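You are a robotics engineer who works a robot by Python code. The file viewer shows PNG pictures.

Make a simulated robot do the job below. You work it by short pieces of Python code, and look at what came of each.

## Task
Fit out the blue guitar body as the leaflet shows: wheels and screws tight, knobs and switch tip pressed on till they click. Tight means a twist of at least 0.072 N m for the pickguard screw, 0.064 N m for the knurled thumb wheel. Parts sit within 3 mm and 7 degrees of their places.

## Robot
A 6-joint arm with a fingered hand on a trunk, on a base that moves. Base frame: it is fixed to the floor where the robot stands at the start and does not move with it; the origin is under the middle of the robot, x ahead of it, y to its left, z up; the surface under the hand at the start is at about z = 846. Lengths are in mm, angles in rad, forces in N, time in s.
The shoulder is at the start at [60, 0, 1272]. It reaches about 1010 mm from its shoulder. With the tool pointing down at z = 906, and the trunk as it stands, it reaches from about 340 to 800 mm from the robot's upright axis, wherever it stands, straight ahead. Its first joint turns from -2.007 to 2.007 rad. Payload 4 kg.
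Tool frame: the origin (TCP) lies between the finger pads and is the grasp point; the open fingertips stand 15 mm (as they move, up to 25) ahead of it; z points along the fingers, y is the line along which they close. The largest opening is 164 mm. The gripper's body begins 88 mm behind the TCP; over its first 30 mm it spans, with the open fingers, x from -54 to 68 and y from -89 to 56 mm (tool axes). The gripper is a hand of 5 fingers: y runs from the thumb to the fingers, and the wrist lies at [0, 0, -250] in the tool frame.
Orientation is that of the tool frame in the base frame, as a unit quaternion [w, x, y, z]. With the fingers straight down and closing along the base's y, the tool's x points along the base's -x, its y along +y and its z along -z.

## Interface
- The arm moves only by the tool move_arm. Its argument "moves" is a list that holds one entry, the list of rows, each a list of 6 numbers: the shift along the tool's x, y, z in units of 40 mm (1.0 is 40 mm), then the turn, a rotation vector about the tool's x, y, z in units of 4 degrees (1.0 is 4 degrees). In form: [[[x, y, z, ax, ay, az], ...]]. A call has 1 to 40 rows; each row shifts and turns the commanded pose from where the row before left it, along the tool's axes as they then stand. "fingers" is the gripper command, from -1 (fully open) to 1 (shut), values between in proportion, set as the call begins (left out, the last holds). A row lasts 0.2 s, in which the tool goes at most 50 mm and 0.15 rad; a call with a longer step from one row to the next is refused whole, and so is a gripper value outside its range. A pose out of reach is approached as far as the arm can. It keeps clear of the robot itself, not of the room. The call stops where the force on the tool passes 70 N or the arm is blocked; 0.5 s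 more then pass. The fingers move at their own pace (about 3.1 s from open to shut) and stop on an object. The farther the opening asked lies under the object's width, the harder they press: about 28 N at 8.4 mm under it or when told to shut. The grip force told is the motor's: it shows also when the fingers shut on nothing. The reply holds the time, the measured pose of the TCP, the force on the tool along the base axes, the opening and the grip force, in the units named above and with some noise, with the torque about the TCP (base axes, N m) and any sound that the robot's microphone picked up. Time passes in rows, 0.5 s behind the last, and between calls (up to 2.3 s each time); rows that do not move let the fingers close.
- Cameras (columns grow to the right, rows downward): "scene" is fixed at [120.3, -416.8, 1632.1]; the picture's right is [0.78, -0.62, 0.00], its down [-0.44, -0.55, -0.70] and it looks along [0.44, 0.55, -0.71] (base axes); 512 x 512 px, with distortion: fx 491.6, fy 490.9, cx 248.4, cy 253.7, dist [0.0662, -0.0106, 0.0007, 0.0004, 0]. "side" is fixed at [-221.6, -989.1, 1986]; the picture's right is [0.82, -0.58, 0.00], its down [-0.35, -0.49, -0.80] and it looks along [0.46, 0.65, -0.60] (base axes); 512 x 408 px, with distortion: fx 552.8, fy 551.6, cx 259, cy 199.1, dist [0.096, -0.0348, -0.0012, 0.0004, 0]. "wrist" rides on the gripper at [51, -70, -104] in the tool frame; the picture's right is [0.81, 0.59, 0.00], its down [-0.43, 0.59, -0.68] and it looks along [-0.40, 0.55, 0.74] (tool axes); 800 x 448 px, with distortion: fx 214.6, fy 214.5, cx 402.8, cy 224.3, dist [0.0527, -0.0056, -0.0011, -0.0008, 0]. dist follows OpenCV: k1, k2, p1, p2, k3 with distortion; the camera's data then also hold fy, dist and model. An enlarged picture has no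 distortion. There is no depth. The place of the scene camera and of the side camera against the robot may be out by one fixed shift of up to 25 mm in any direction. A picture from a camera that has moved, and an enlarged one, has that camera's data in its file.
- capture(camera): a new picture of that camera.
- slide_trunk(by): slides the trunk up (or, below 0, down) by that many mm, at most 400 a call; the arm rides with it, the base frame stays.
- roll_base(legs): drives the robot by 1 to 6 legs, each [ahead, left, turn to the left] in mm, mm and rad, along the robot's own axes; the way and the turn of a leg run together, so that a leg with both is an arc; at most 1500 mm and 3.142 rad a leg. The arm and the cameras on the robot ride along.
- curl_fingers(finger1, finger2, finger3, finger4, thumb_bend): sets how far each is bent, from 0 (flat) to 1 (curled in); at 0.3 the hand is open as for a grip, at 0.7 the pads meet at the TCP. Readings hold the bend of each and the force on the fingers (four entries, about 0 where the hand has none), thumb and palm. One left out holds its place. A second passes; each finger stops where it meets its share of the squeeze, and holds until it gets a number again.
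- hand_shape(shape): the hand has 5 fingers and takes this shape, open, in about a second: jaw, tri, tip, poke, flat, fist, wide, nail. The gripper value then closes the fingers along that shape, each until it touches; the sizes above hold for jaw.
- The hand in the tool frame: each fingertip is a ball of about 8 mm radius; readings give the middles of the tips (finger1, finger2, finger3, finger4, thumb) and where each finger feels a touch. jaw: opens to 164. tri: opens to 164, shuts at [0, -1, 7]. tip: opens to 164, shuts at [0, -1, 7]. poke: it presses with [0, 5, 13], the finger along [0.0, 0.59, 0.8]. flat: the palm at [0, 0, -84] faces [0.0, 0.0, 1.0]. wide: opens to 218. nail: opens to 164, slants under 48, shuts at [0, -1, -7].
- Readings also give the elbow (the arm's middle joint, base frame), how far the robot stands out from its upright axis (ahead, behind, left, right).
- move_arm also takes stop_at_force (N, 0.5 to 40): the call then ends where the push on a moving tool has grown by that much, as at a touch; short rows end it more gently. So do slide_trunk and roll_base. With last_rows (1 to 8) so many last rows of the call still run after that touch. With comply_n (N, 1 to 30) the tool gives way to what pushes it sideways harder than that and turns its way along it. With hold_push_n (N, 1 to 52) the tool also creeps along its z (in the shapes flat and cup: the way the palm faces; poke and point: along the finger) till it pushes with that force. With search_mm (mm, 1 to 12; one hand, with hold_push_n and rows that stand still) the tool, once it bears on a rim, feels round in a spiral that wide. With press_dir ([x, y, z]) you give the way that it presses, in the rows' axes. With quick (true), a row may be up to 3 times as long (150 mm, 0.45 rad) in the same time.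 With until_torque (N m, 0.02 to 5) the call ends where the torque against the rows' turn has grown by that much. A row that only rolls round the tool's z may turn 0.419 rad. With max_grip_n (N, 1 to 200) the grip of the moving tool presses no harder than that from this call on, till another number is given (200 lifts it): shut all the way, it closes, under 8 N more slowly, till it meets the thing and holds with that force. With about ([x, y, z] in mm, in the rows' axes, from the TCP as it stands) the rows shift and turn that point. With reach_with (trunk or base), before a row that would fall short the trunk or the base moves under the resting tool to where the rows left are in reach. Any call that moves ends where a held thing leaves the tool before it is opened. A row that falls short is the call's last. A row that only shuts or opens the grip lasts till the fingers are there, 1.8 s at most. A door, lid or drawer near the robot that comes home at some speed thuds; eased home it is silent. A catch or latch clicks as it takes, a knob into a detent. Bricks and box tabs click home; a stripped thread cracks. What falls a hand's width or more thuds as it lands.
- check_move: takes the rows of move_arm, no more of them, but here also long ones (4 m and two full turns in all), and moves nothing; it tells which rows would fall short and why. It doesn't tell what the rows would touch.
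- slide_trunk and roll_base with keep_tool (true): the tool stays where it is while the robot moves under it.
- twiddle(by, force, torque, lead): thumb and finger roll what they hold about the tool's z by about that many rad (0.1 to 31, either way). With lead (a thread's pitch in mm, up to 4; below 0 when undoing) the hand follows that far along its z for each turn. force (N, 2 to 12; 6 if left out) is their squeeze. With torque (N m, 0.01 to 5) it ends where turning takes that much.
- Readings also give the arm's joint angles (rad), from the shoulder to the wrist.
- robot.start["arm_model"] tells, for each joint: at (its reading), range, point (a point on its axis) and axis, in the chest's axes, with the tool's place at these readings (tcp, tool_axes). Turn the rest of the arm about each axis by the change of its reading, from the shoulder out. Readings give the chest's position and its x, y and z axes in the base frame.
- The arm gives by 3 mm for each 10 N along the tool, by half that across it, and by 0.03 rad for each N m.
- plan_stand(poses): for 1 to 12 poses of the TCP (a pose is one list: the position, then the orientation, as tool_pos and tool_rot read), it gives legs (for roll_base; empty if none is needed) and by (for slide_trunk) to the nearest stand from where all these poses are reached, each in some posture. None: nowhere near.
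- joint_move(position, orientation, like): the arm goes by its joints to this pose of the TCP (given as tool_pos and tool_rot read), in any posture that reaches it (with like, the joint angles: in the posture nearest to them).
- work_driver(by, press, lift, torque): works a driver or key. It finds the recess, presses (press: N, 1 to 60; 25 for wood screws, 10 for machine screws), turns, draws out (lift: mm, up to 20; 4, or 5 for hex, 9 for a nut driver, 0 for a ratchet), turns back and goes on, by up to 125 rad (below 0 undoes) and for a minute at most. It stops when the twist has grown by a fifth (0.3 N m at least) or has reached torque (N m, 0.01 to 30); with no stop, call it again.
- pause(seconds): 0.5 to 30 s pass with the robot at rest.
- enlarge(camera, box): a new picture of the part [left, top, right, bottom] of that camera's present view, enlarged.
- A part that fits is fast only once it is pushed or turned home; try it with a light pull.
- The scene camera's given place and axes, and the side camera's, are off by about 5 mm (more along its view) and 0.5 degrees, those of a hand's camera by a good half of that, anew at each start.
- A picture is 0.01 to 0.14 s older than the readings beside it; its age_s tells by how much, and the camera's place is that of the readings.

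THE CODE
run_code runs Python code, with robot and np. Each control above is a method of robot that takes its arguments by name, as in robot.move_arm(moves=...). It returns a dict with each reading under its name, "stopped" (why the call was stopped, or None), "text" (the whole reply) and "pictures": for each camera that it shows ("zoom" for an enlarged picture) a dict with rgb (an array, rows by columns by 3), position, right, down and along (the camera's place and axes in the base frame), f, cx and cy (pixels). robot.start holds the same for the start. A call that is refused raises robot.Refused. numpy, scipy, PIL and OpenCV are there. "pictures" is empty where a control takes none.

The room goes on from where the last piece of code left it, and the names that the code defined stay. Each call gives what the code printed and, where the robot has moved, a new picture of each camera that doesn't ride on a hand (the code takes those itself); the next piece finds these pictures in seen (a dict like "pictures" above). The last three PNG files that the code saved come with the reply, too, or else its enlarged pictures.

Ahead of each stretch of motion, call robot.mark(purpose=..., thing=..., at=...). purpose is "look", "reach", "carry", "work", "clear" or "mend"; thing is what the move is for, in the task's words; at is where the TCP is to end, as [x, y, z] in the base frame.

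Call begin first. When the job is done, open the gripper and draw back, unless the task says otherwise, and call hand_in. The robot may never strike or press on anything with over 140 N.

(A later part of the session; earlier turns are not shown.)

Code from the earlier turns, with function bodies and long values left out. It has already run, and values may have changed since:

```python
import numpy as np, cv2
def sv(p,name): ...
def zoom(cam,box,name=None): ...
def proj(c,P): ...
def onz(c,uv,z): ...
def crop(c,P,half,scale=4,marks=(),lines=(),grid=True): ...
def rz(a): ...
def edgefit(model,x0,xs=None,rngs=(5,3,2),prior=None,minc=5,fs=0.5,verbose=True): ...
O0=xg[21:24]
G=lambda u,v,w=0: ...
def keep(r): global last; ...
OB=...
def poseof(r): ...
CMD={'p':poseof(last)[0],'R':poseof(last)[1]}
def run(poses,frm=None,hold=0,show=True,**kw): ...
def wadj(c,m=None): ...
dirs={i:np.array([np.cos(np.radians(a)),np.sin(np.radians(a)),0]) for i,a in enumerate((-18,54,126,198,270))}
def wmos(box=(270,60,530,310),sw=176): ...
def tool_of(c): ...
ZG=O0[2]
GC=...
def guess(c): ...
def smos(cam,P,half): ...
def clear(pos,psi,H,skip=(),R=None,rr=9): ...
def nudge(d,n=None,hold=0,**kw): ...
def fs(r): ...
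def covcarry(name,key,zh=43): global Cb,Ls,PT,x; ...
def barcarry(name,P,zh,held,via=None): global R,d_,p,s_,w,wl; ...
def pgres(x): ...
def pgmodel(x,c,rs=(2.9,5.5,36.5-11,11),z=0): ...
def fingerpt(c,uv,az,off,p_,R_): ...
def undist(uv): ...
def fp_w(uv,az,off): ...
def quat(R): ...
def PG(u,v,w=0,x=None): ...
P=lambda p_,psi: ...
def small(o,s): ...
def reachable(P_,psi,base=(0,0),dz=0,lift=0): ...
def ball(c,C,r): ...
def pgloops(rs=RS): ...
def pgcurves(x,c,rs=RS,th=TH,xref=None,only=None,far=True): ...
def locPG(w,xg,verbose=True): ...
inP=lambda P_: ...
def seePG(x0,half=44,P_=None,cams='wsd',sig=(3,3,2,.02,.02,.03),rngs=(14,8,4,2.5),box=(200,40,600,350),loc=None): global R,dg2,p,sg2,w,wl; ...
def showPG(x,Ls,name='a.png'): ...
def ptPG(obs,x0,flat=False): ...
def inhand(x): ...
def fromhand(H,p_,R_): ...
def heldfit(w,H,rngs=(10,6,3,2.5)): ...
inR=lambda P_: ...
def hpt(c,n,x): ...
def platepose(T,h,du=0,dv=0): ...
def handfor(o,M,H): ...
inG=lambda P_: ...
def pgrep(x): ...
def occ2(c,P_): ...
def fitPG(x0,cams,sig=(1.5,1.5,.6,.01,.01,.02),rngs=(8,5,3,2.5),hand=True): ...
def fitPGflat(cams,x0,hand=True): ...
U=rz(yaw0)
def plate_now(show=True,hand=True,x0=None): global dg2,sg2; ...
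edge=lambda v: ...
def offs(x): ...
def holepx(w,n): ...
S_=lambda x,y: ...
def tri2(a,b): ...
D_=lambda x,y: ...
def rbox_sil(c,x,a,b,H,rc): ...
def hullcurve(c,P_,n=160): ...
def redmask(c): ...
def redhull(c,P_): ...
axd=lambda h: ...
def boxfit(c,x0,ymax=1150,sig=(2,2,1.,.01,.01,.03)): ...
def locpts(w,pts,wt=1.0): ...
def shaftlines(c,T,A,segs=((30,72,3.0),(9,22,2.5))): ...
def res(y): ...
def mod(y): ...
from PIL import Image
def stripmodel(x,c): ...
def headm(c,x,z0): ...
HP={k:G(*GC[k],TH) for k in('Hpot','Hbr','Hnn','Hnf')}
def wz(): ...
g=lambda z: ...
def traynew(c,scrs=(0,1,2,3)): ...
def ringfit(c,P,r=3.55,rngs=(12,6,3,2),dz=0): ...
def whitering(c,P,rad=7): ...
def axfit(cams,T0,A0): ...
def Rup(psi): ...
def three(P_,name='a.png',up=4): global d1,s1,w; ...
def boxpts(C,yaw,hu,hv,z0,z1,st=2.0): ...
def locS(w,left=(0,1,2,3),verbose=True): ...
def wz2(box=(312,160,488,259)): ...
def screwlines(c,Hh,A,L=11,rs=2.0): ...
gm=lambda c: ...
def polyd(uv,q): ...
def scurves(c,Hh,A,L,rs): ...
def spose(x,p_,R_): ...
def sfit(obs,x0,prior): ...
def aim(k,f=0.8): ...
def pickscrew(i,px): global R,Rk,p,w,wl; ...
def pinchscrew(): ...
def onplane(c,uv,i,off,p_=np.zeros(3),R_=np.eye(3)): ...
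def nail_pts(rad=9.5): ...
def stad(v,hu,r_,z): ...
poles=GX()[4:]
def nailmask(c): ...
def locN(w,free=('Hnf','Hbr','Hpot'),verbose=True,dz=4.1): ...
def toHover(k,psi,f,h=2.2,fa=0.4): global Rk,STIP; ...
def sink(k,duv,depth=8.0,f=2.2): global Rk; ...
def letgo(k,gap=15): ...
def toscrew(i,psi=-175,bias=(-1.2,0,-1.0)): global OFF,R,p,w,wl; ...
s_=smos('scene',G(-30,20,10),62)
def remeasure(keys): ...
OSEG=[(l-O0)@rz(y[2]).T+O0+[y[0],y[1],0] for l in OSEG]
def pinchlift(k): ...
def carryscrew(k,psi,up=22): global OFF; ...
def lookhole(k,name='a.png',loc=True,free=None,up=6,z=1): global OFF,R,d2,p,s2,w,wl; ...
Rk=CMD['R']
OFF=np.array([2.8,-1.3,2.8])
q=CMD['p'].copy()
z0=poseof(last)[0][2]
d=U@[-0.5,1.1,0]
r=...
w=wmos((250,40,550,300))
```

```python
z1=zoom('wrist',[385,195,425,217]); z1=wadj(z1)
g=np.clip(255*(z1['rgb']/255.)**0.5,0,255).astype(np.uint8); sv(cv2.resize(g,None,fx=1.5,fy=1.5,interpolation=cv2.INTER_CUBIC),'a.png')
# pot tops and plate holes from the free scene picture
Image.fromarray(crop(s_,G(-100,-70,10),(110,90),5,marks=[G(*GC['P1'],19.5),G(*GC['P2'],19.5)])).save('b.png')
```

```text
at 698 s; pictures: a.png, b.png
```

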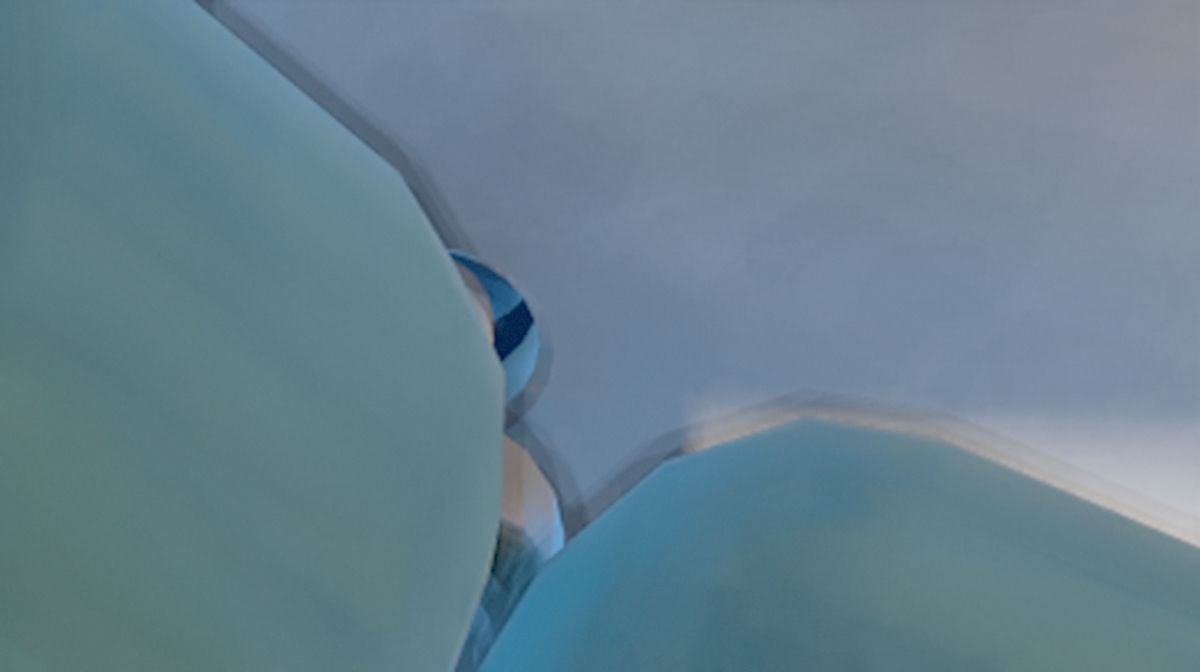

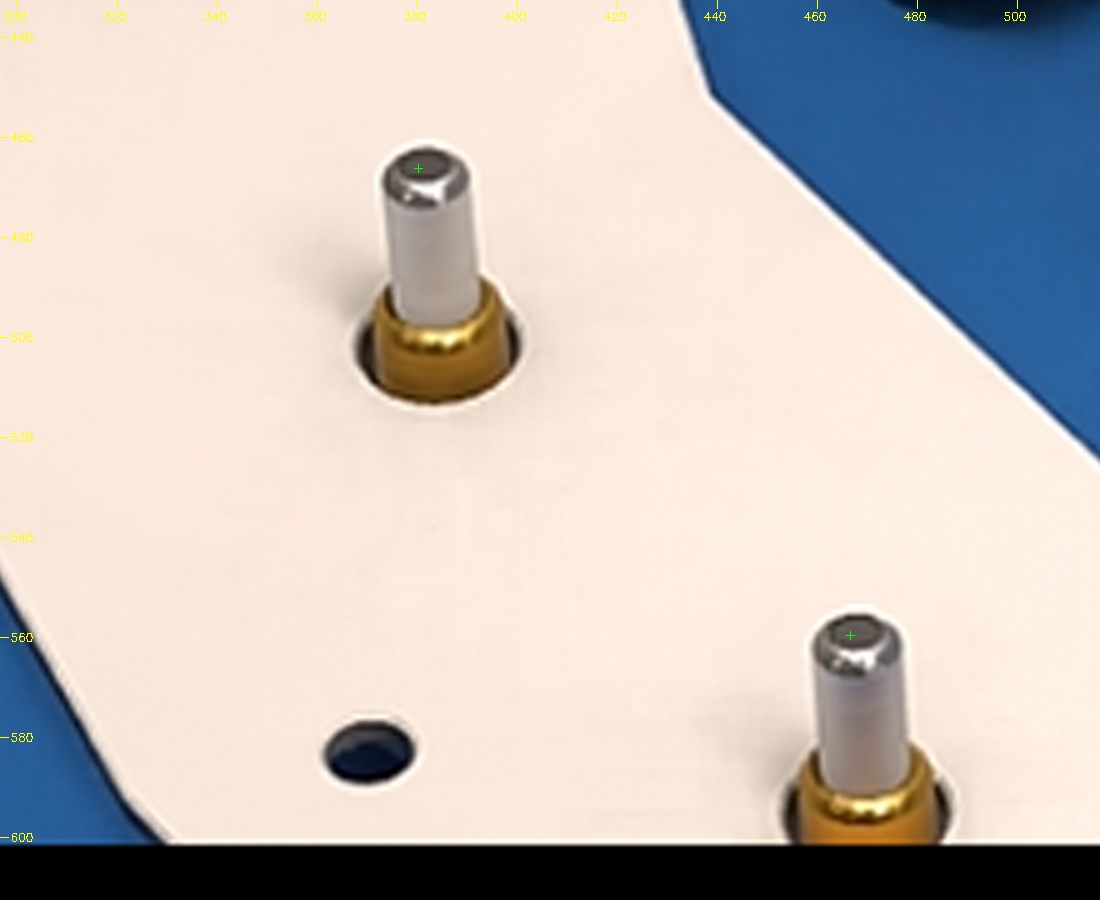

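```python
q=CMD['p'].copy(); z0=poseof(last)[0][2]; d=U@[0.8,1.0,0]
r=run([(q+[0,0,0.9],Rk),(q+d*0.5+[0,0,1.0],Rk),(q+d+[0,0,0.8],Rk)]+[(q+d-[0,0,s],Rk) for s in(0,0.7,1.4,2.1,2.8,3.5,4.2)],hold=1,stop_at_force=4); fs(r); CMD['R']=Rk; print('went',z0-r['tool_pos'][2])
if r['stopped']: CMD['p']=CMD['p']+OFF
lookhole('Hpot',loc=False)
def sliver(name='b.png'):
    global z1
    z1=wadj(zoom('wrist',[385,195,425,217])); g=np.clip(255*(z1['rgb']/255.)**0.5,0,255).astype(np.uint8); sv(cv2.resize(g,None,fx=1.5,fy=1.5,interpolation=cv2.INTER_CUBIC),name)
sliver()
```

```text
t 700.8 pos [475.8 174.2 899.9] psi -135.7 z-axis [-0.004, -0.006, -1.0] F [0.6, -0.5, 0.5] T [-0.01, 0.01, 0.0] gap 91.3 grip 3.2 stopped: stopped in row 11: the force on the tool changed by as much as was asked; the commanded pose now lies on the row's line, as far along as the tool got
   bend [0.14, 0.74, 0.76, 0.13, 0.93] forces [0.2, 3.1, 0.1, 0.1, 3.0, 0.0] tips [[102.9, -33.1, -1.4], [6.9, 8.2, -7.1], [-5.8, 4.7, -9.9], [-106.4, -34.5, -5.9], [-0.3, -8.3, -7.9]] touch [None, [3.1, 4.5, -2.4], None, None, [-0.7, -2.7, -2.7]]
went 2.6000000000000227
tip rel plate hole [-1.02  3.04 -5.1 ] head [-0.99  2.72  4.6 ]
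at 701 s; pictures: scene, side, a.png, b.png
```

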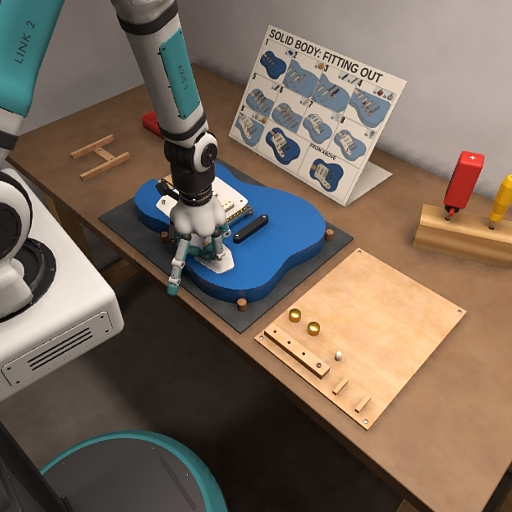

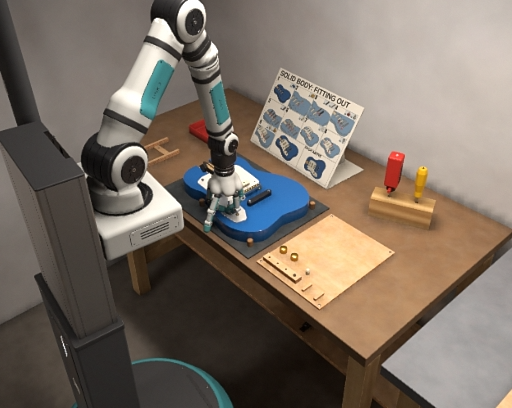

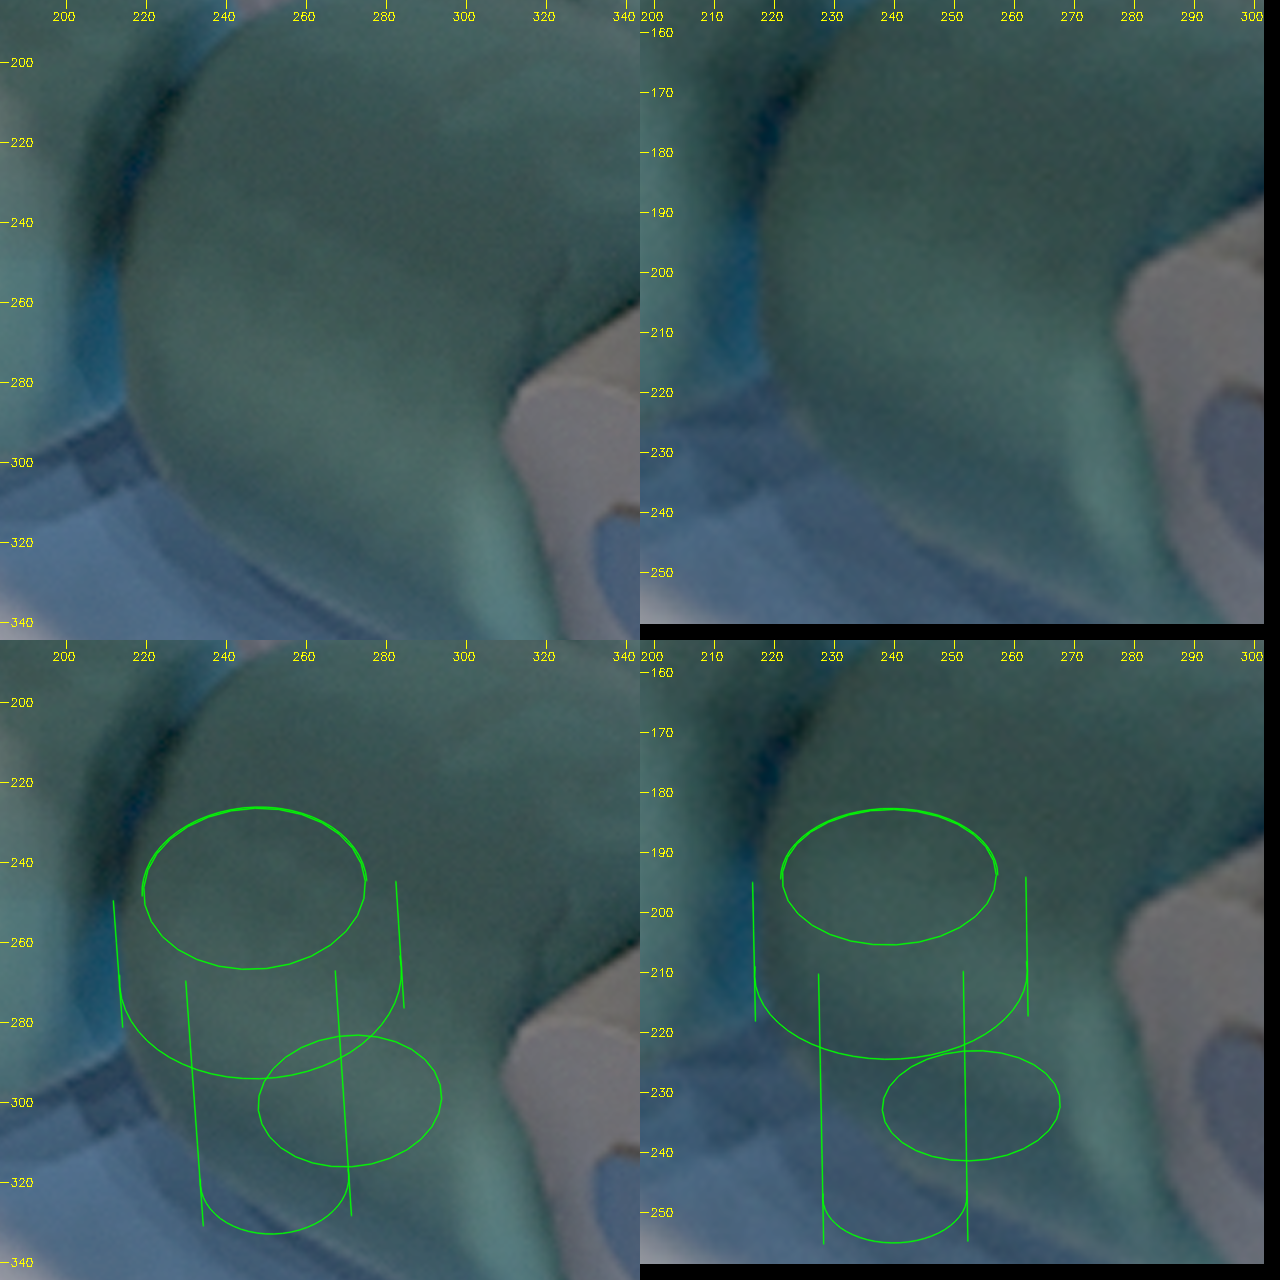

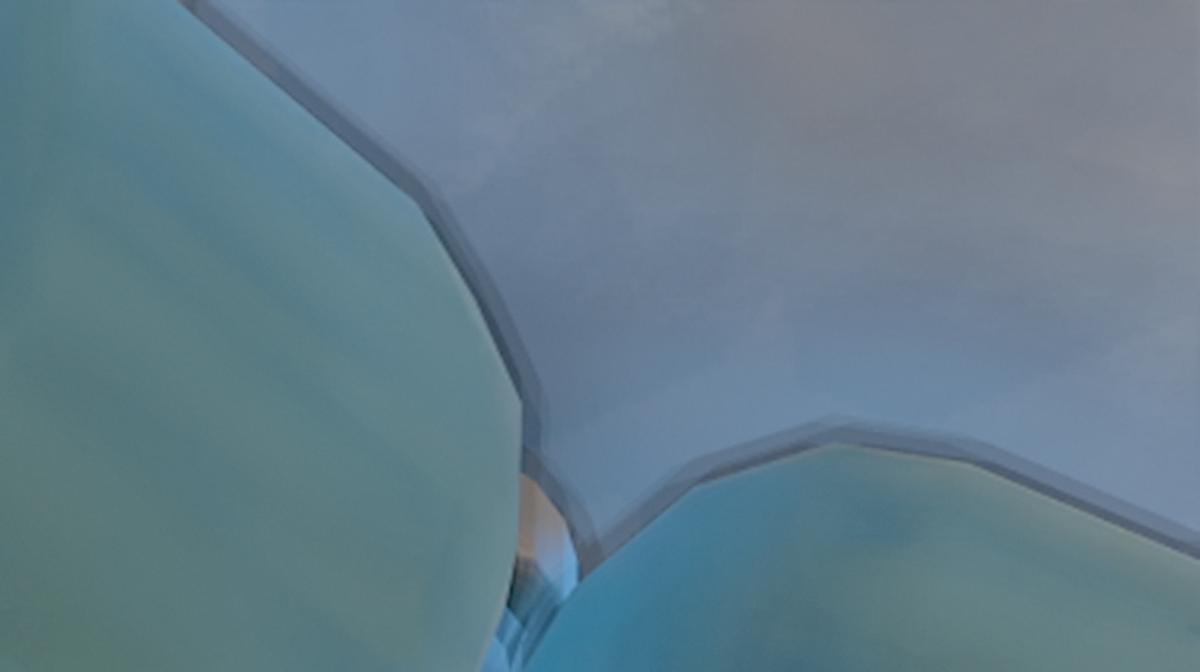

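```python
letgo('Hpot',14)
w=wz2(); c=guess(w); Image.fromarray(crop(gm(c),HP['Hpot']+[0,0,5],(170,120),3.5,marks=[HP['Hpot']+[0,0,8.8]])).save('b.png')
```

```text
t 702.5 pos [476.  174.3 900. ] psi -135.7 z-axis [-0.004, -0.006, -1.0] F [-0.5, -0.2, -0.1] T [-0.01, 0.0, 0.02] gap 13.7 grip 0.1 stopped: None
   bend [0.0, 0.72, 0.73, 0.0, 0.61] forces [0.0, 0.0, 0.0, 0.1, 0.0, 0.1] tips [[112.8, -37.3, -10.9], [9.3, 12.0, -7.8], [-7.2, 11.3, -7.7], [-112.5, -37.3, -11.2], [0.4, -15.5, -6.6]] touch None
at 702 s; pictures: scene, side, a.png, b.png
```

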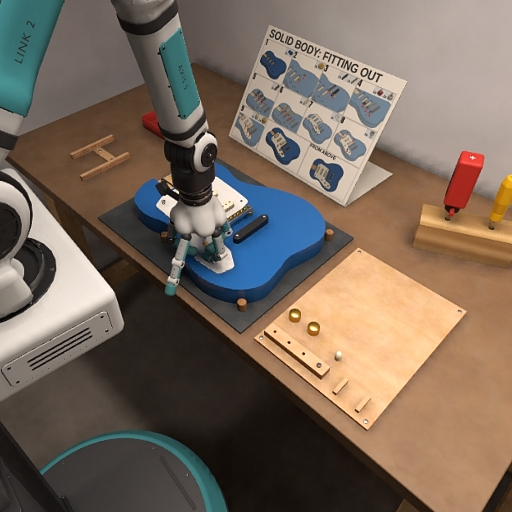

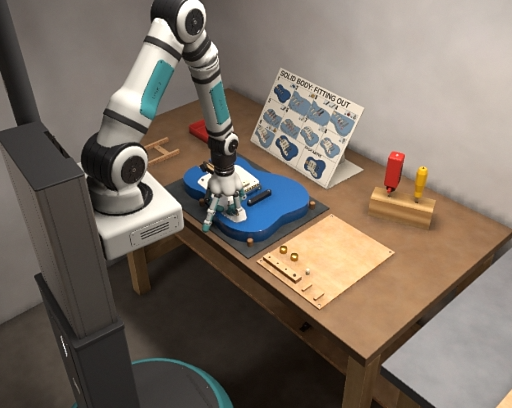

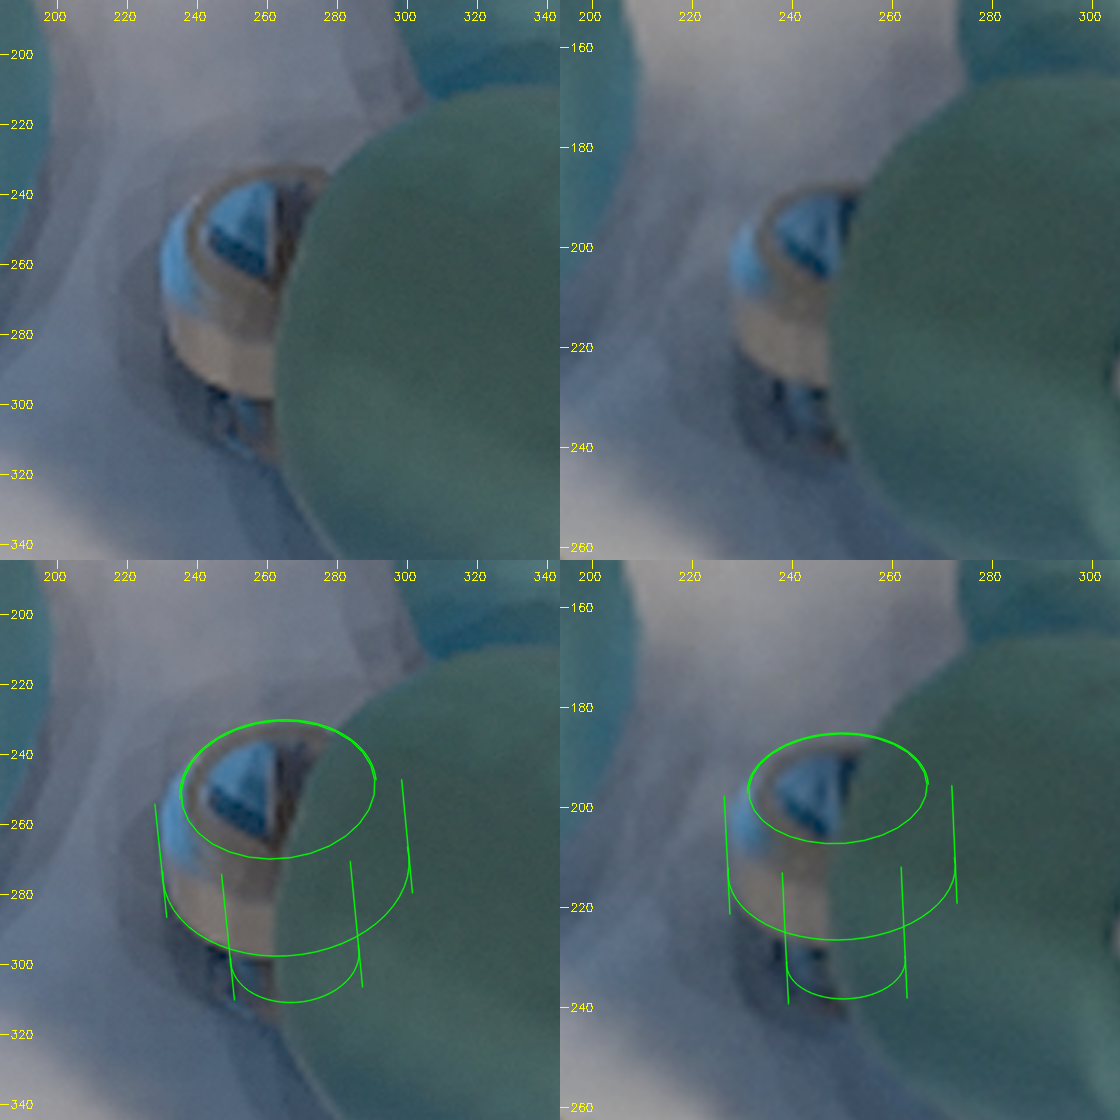

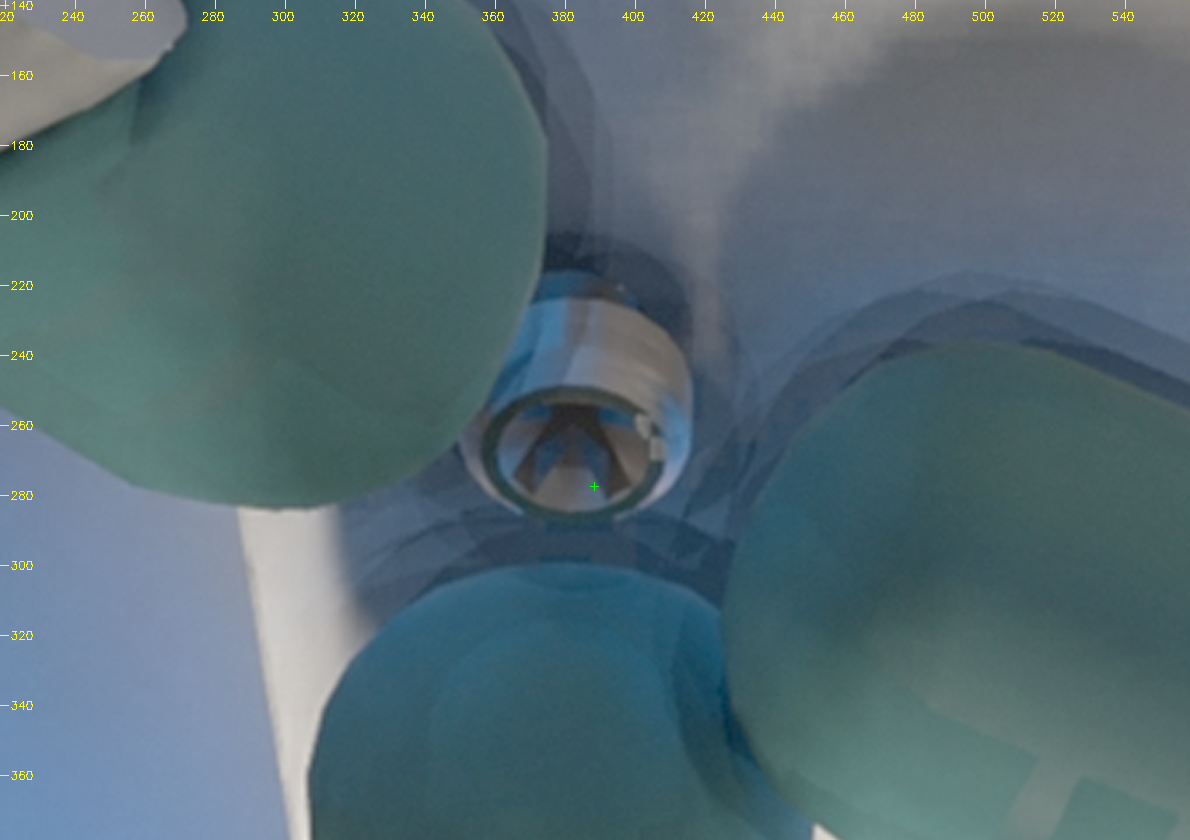

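```python
OB['sHpot']=boxpts(HP['Hpot'],0,4,4,0,ZG+11.8)
toscrew(3,bias=(-1.0,0,0.5))
remeasure(['Hbr'])
s_=smos('scene',G(-30,10,10),66); sv(s_,'b.png')
```

```text
t 706.5 pos [ 501.7 -141.   867.1] psi -174.4 z-axis [-0.002, -0.002, -1.0] F [0.0, 0.3, 0.3] T [-0.03, 0.03, -0.02] gap 13.8 grip 0.1 stopped: None
   bend [0.0, 0.72, 0.73, 0.0, 0.61] forces [0.0, 0.1, 0.0, 0.0, 0.1, 0.0] tips [[112.8, -37.3, -10.9], [9.3, 12.0, -7.8], [-7.2, 11.3, -7.7], [-112.5, -37.3, -11.2], [0.4, -15.5, -6.6]] touch None
[ 503.07 -144.2   872.2 ] [339.13 228.33]
Hbr (np.float64(0.09707862924214922), np.float64(-0.40453923740198183)) -> [-0.14 -0.61  2.96]
at 706 s; pictures: scene, side, a.png, b.png
```

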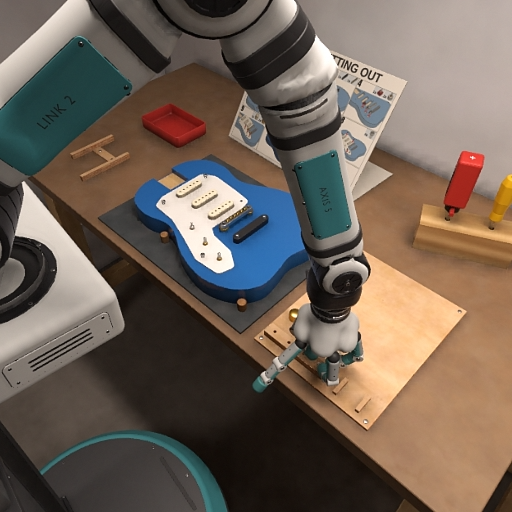

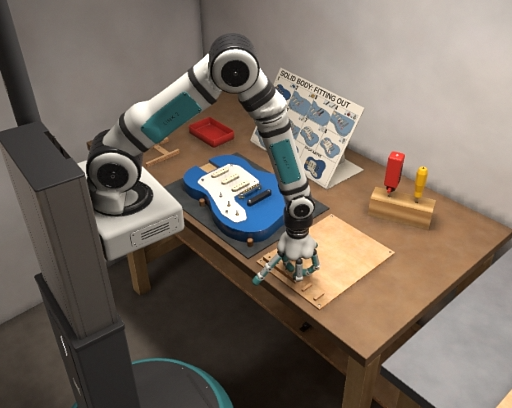

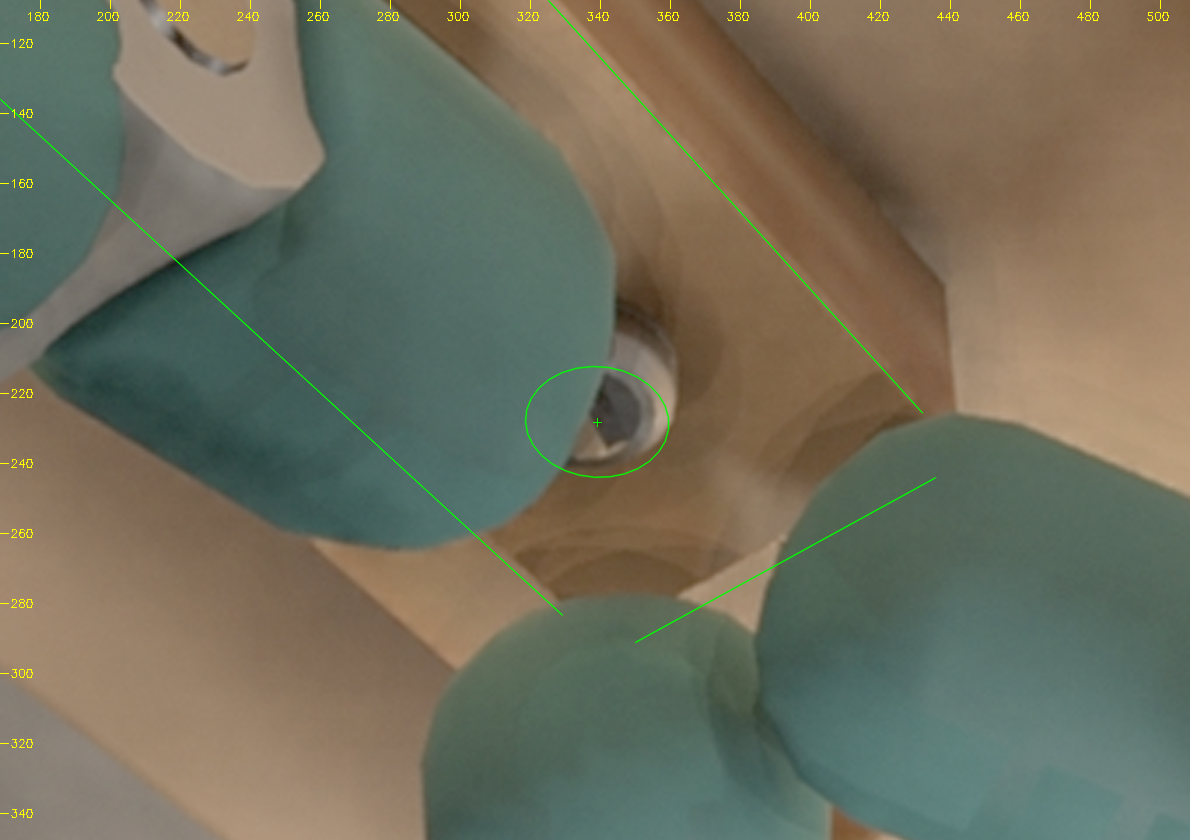

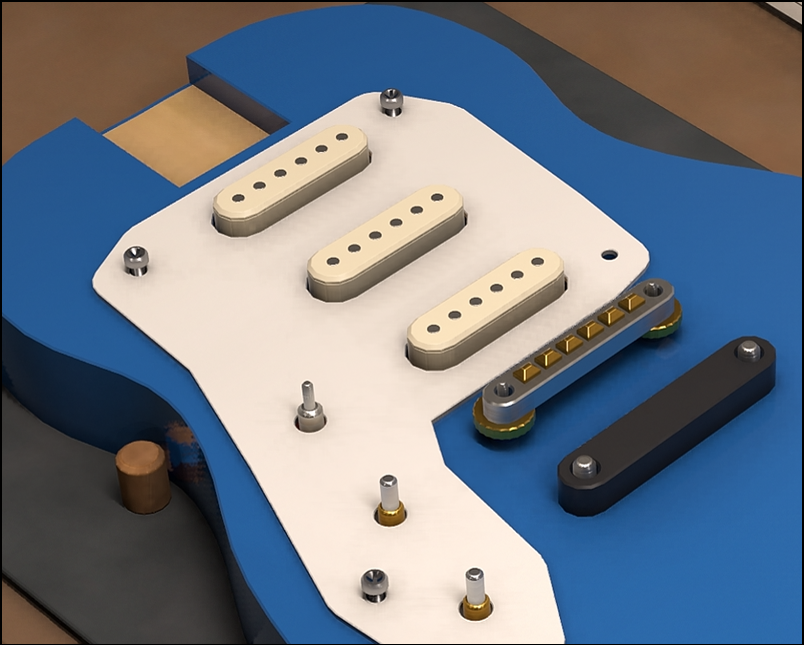

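```python
for n in('tailG','wheelN','wheelF','studN','postN'): q_=inG(OB[n]); print(n,q_.min(0),q_.max(0))
def spare(kind):
    S_=[]
    for i in(0,3):
        d=dirs[i]; ch={'sag':[d*103+[0,0,0],d*94+[0,0,-21],d*78+[0,0,-51]],'mid':[d*110+[0,0,-4],d*97+[0,0,-24],d*78+[0,0,-52]],'open':[d*118+[0,0,-11],d*102+[0,0,-29],d*80+[0,0,-54]]}[kind]
        for a,b in zip(ch[:-1],ch[1:]): S_+=list(np.linspace(a,b,12))
    return np.array(S_)
for ps in(-150,-147,-144,-126,-123,-120,-117,-114):
    print(ps,clear(HP['Hbr']+[0,0,6],ps,[nail_pts(10)[0],nail_pts(13)[0]]+[spare(k) for k in('sag','mid','open')],skip=['plate','body']))
r=pickscrew(3,(336.5,225))
c=guess(w); pt,Rt=tool_of(c); print(proj(c,pt+Rt@[-0.3,0.3,-3.6]))
```

```text
tailG [ -50.3  -101.65    1.2 ] [ 50.7  -82.65  13.2 ]
wheelN [-48.11 -58.96  11.5 ] [-25.79 -36.64  11.5 ]
wheelF [ 25.99 -58.96  11.5 ] [ 48.31 -36.64  11.5 ]
studN [-44.65 -95.62   3.  ] [-37.46 -88.43  18.  ]
postN [-39.21 -50.08   2.  ] [-35.12 -45.87  23.  ]
-150 [(1.4, 'bridgeG'), (-0.7, 'bridgeG'), (5.7, 'covB'), (10.8, 'covB'), (18.5, 'switchG')]
-147 [(2.4, 'bridgeG'), (0.7, 'bridgeG'), (7.5, 'wheelN'), (9.7, 'wheelN'), (15.4, 'wheelN')]
-144 [(3.6, 'bridgeG'), (2.0, 'bridgeG'), (2.2, 'wheelN'), (4.8, 'wheelN'), (10.7, 'wheelN')]
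-126 [(1.1, 'covB'), (0.4, 'covB'), (-8.4, 'bridgeG'), (-6.8, 'wheelN'), (1.4, 'bridgeG')]
-123 [(0.5, 'covB'), (-0.3, 'covB'), (-4.9, 'wheelN'), (-2.6, 'wheelN'), (5.0, 'bridgeG')]
-120 [(-0.1, 'covB'), (-1.0, 'covB'), (-0.1, 'bridgeG'), (2.4, 'wheelN'), (1.1, 'tailG')]
-117 [(-0.6, 'covB'), (-1.6, 'covB'), (3.3, 'tailG'), (-1.1, 'tailG'), (-2.0, 'tailG')]
-114 [(-1.0, 'covB'), (-2.0, 'covB'), (-0.9, 'tailG'), (-5.5, 'tailG'), (-2.7, 'tailG')]
offset [-1.6   0.74 -3.3 ]
t 708.5 pos [ 500.1 -140.8  861.5] psi -174.4 z-axis [-0.002, -0.002, -1.0] F [0.0, 0.2, 0.5] T [0.03, -0.01, 0.02] gap 13.9 grip 0.1 stopped: stopped in row 7: the force on the tool changed by as much as was asked; the commanded pose now lies on the row's line, as far along as the tool got
   bend [0.0, 0.72, 0.72, 0.0, 0.61] forces [0.0, 0.1, 0.0, 0.0, 0.3, 0.0] tips [[112.8, -37.3, -10.9], [9.3, 12.0, -7.8], [-8.2, 12.5, -8.1], [-112.5, -37.3, -11.2], [0.0, -15.4, -8.2]] touch [None, None, None, None, [0.0, -15.6, 0.2]]
[376.4  266.56]
at 708 s; pictures: scene, side, a.png
```

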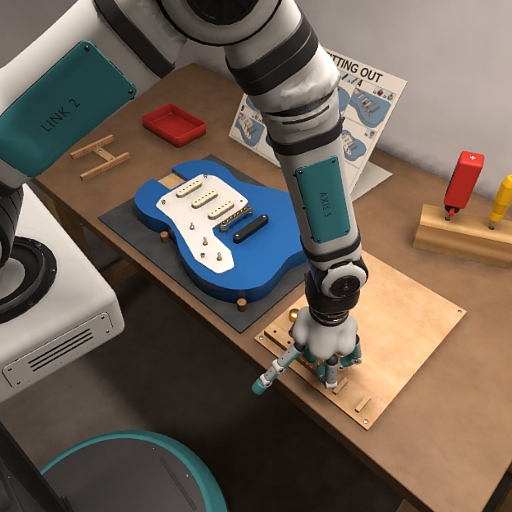

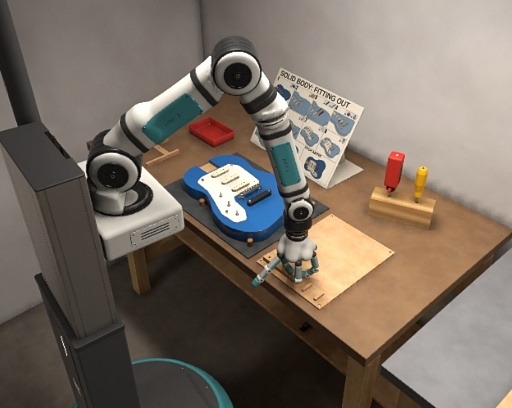

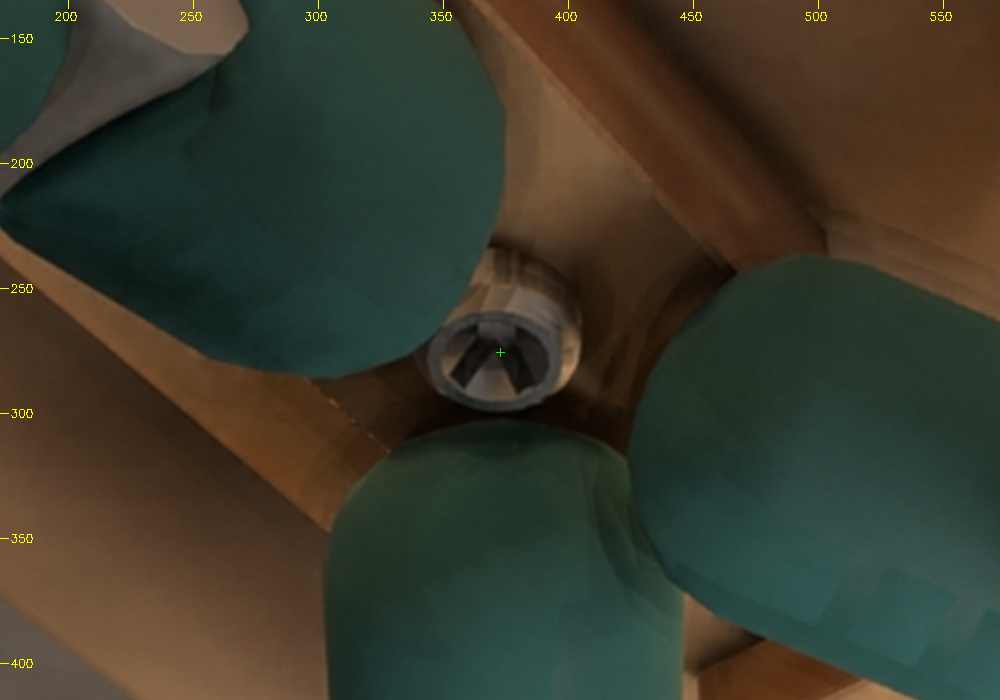

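```python
d=onz(c,(371,279),pt[2]+3.6)-(pt+Rt@[-0.3,0.3,-3.6]); print(d)
CMD['p']=poseof(last)[0]+OFF
r=nudge(np.r_[d[:2]*0.9,0.2],n=2)
w=wz2(); Image.fromarray(crop(guess(w),(376,267),(200,140),2.5,marks=[(376.4,266.6)])).save('b.png')
ok=pinchlift('Hbr'); print(ok)
```

```text
[-1.8  -1.54 -0.  ]
t 709.1 pos [ 499.1 -142.8  860.8] psi -174.4 z-axis [-0.002, -0.002, -1.0] F [-1.3, 0.2, 1.1] T [0.01, 0.03, 0.01] gap 13.8 grip 0.0 stopped: None
t 711.0 pos [ 498.9 -142.6  861.6] psi -174.4 z-axis [-0.002, -0.002, -1.0] F [-0.1, 0.7, 3.2] T [0.0, 0.02, 0.01] gap 2.9 grip 4.8 stopped: None
   bend [0.17, 0.74, 0.74, 0.18, 0.64] forces [0.0, 5.7, 3.2, 0.0, 6.2, 0.0] tips [[100.7, -33.6, -0.7], [5.8, 9.6, -9.2], [-6.0, 7.1, -7.2], [-99.0, -33.0, -0.3], [-0.4, -9.1, -6.7]] touch [None, [2.9, 4.7, -1.4], [-0.8, 4.9, -1.5], None, [1.2, -3.8, -1.0]]
t 711.9 pos [ 498.6 -141.9  866.6] psi -174.4 z-axis [-0.004, -0.002, -1.0] F [-0.3, -0.7, 0.3] T [0.0, 0.0, 0.01] gap 2.4 grip 3.2 stopped: None
   bend [0.21, 0.74, 0.74, 0.2, 0.64] forces [0.0, 5.1, 0.0, 0.0, 3.7, 0.0] tips [[97.6, -31.1, 1.7], [6.2, 9.5, -6.5], [-6.0, 7.1, -7.2], [-97.1, -31.4, 1.3], [-0.4, -9.1, -6.7]] touch [None, [2.2, 5.2, 0.0], None, None, [0.7, -4.1, 0.3]]
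False
at 712 s; pictures: scene, side, b.png
```

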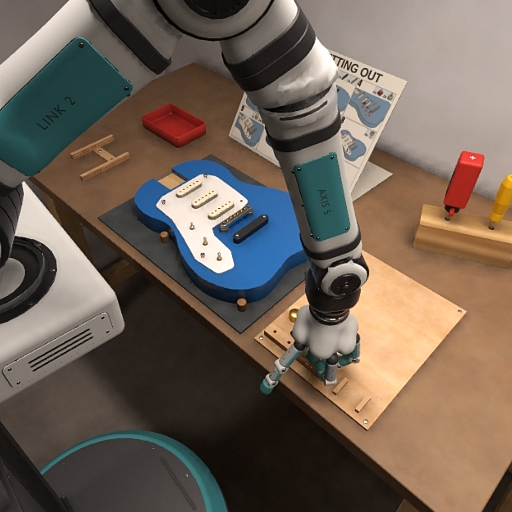

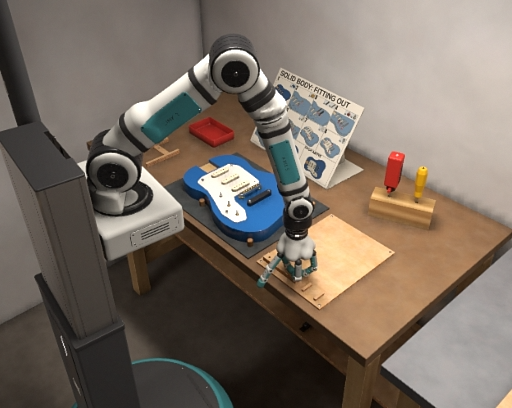

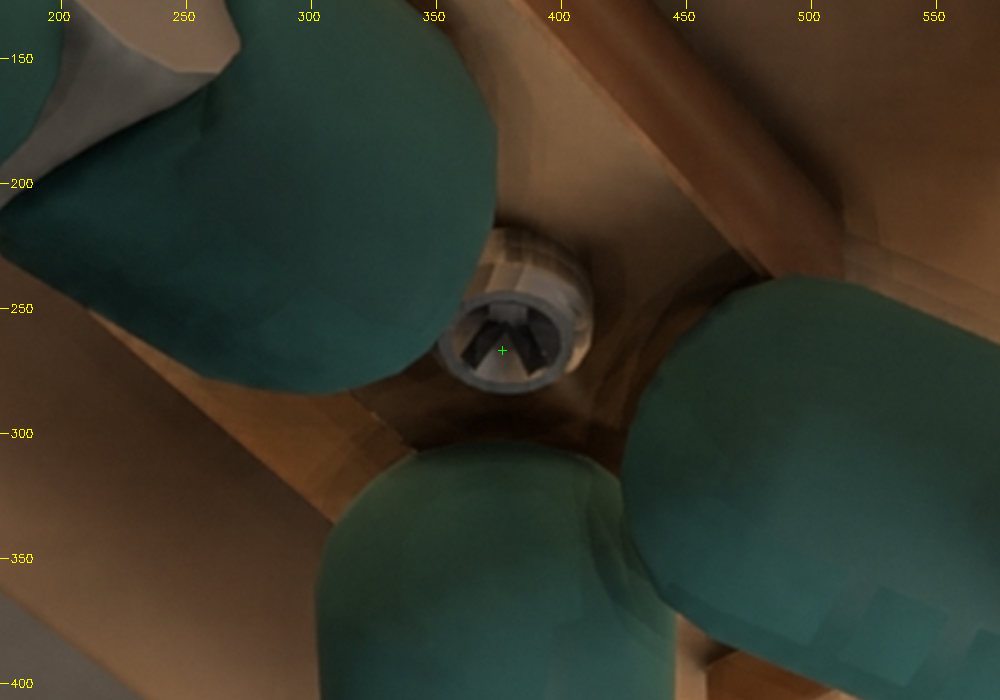

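```python
r=run([],hold=2,fingers=1,max_grip_n=6.5); fs(r)
if min(r['finger forces'][i] for i in(1,2,4))>0.8:
    r=keep(robot.curl_fingers(finger1=0,finger4=0)); fs(r)
w=wz2(); sv(gm(w),'a.png')
```

```text
t 712.7 pos [ 498.8 -142.   866.5] psi -174.4 z-axis [-0.002, -0.002, -1.0] F [-0.7, 0.4, -0.9] T [-0.02, 0.01, 0.02] gap 2.7 grip 4.2 stopped: None
   bend [0.2, 0.74, 0.74, 0.21, 0.64] forces [0.0, 5.2, 3.2, 0.0, 4.4, 0.0] tips [[97.8, -32.1, 0.9], [7.4, 7.9, -7.5], [-6.0, 7.1, -7.2], [-95.3, -30.5, 1.0], [-0.5, -9.5, -8.2]] touch [None, [2.9, 4.6, 0.4], [-1.4, 4.9, -0.7], None, [1.2, -3.5, -1.4]]
   bend [0.16, 0.74, 0.74, 0.16, 0.64] forces [0.1, 4.7, 3.2, 0.0, 3.7, 0.0] tips [[100.6, -33.1, 0.3], [7.4, 7.9, -7.5], [-6.0, 7.1, -7.2], [-101.0, -32.2, -0.6], [-0.5, -9.5, -8.2]] touch [None, [2.3, 5.3, 0.1], [-1.3, 4.6, -0.4], None, [1.9, -4.2, -0.2]]
at 714 s; pictures: scene, side, a.png
```

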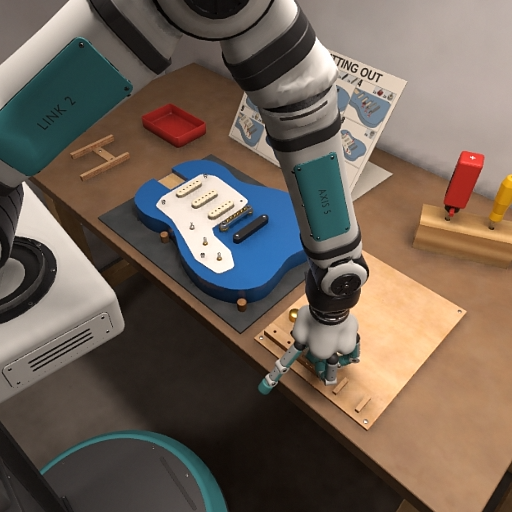

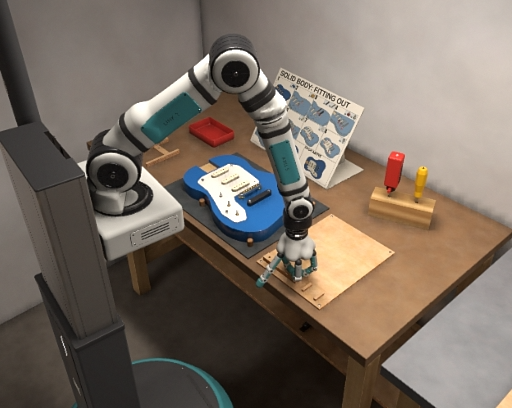

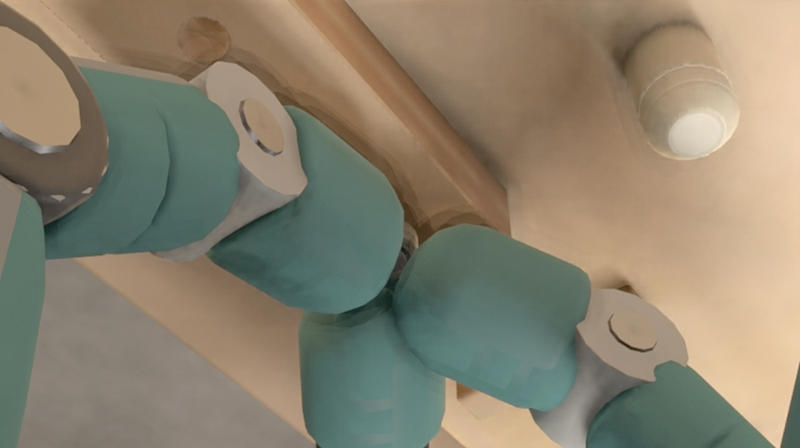

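```python
print(clear(HP['Hbr']+[0,0,27],-124,nail_pts(10),skip=['plate','body']))
y=edgefit(lambda x:[(s_,(l-O0)@rz(x[2]).T+O0+[x[0],x[1],0]) for l in OSEG],np.zeros(3),xs=[1,1,.01],rngs=(4,2.5,2)); print('outline shift',y.tolist())
# re-fit every outline piece and the poles on the free scene picture
def refit(l):
    n=np.cross(l[-1]-l[0],[0,0,1.]); n/=np.linalg.norm(n); t=np.linspace(-1,1,len(l))[:,None]
    uv=proj(s_,l)
    if uv.min()<6 or uv[:,0].max()>s_['rgb'].shape[1]-6 or uv[:,1].max()>s_['rgb'].shape[0]-6: return l
    x=edgefit(lambda x:[(s_,l+n*(x[0]+x[1]*t))],[0,0.],rngs=(3,2),prior=lambda x:x/0.7,verbose=False); return l+n*(x[0]+x[1]*t)
OSEG=[refit(l) for l in OSEG]
poles=[l+np.r_[edgefit(lambda x:[(s_,l+np.r_[x,0])],[0,0.],rngs=(3,2),verbose=False),0] for l in poles]
xS=np.array([0.8,0.5,1.8,0,-0.1,9.7,2.4]); FREE=('Hbr',)
carryscrew('Hbr',-124,up=27)
lookhole('Hbr',up=15,z=1.4)
```

```text
[(18.9, 'covB'), (0.9, 'bridgeG')]
edgefit n 290 med|r| 0.52 inl 0.71
outline shift [-0.26605699656325926, -0.22930921361691337, -0.0005016340332783339]
t 719.3 pos [645.1 265.4 915.7] psi -123.6 z-axis [-0.004, -0.0, -1.0] F [0.1, 0.9, -0.1] T [-0.05, 0.0, 0.02] gap 89.5 grip 5.8 stopped: None
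   bend [0.16, 0.74, 0.74, 0.15, 0.64] forces [0.0, 4.5, 3.4, 0.0, 3.7, 0.0] tips [[101.0, -33.6, -1.2], [7.4, 7.9, -7.5], [-6.0, 7.1, -7.2], [-102.0, -33.3, -0.3], [-0.5, -9.5, -8.2]] touch [None, [2.2, 5.2, 0.1], [-0.9, 4.9, -0.6], None, [1.4, -3.7, 0.0]]
edgefit n 118 med|r| 0.61 inl 0.58
located [647.84 262.26 919.68] psi -123.52 [-0.0058, -0.0017] minus reading [ 2.74 -3.14  3.98] minus cmd [-2.54  1.   -3.09]
tip rel plate hole [-1.67  3.56 11.96] head [-0.88  2.94 21.6 ]
at 719 s; pictures: scene, side, b.png, a.png
```

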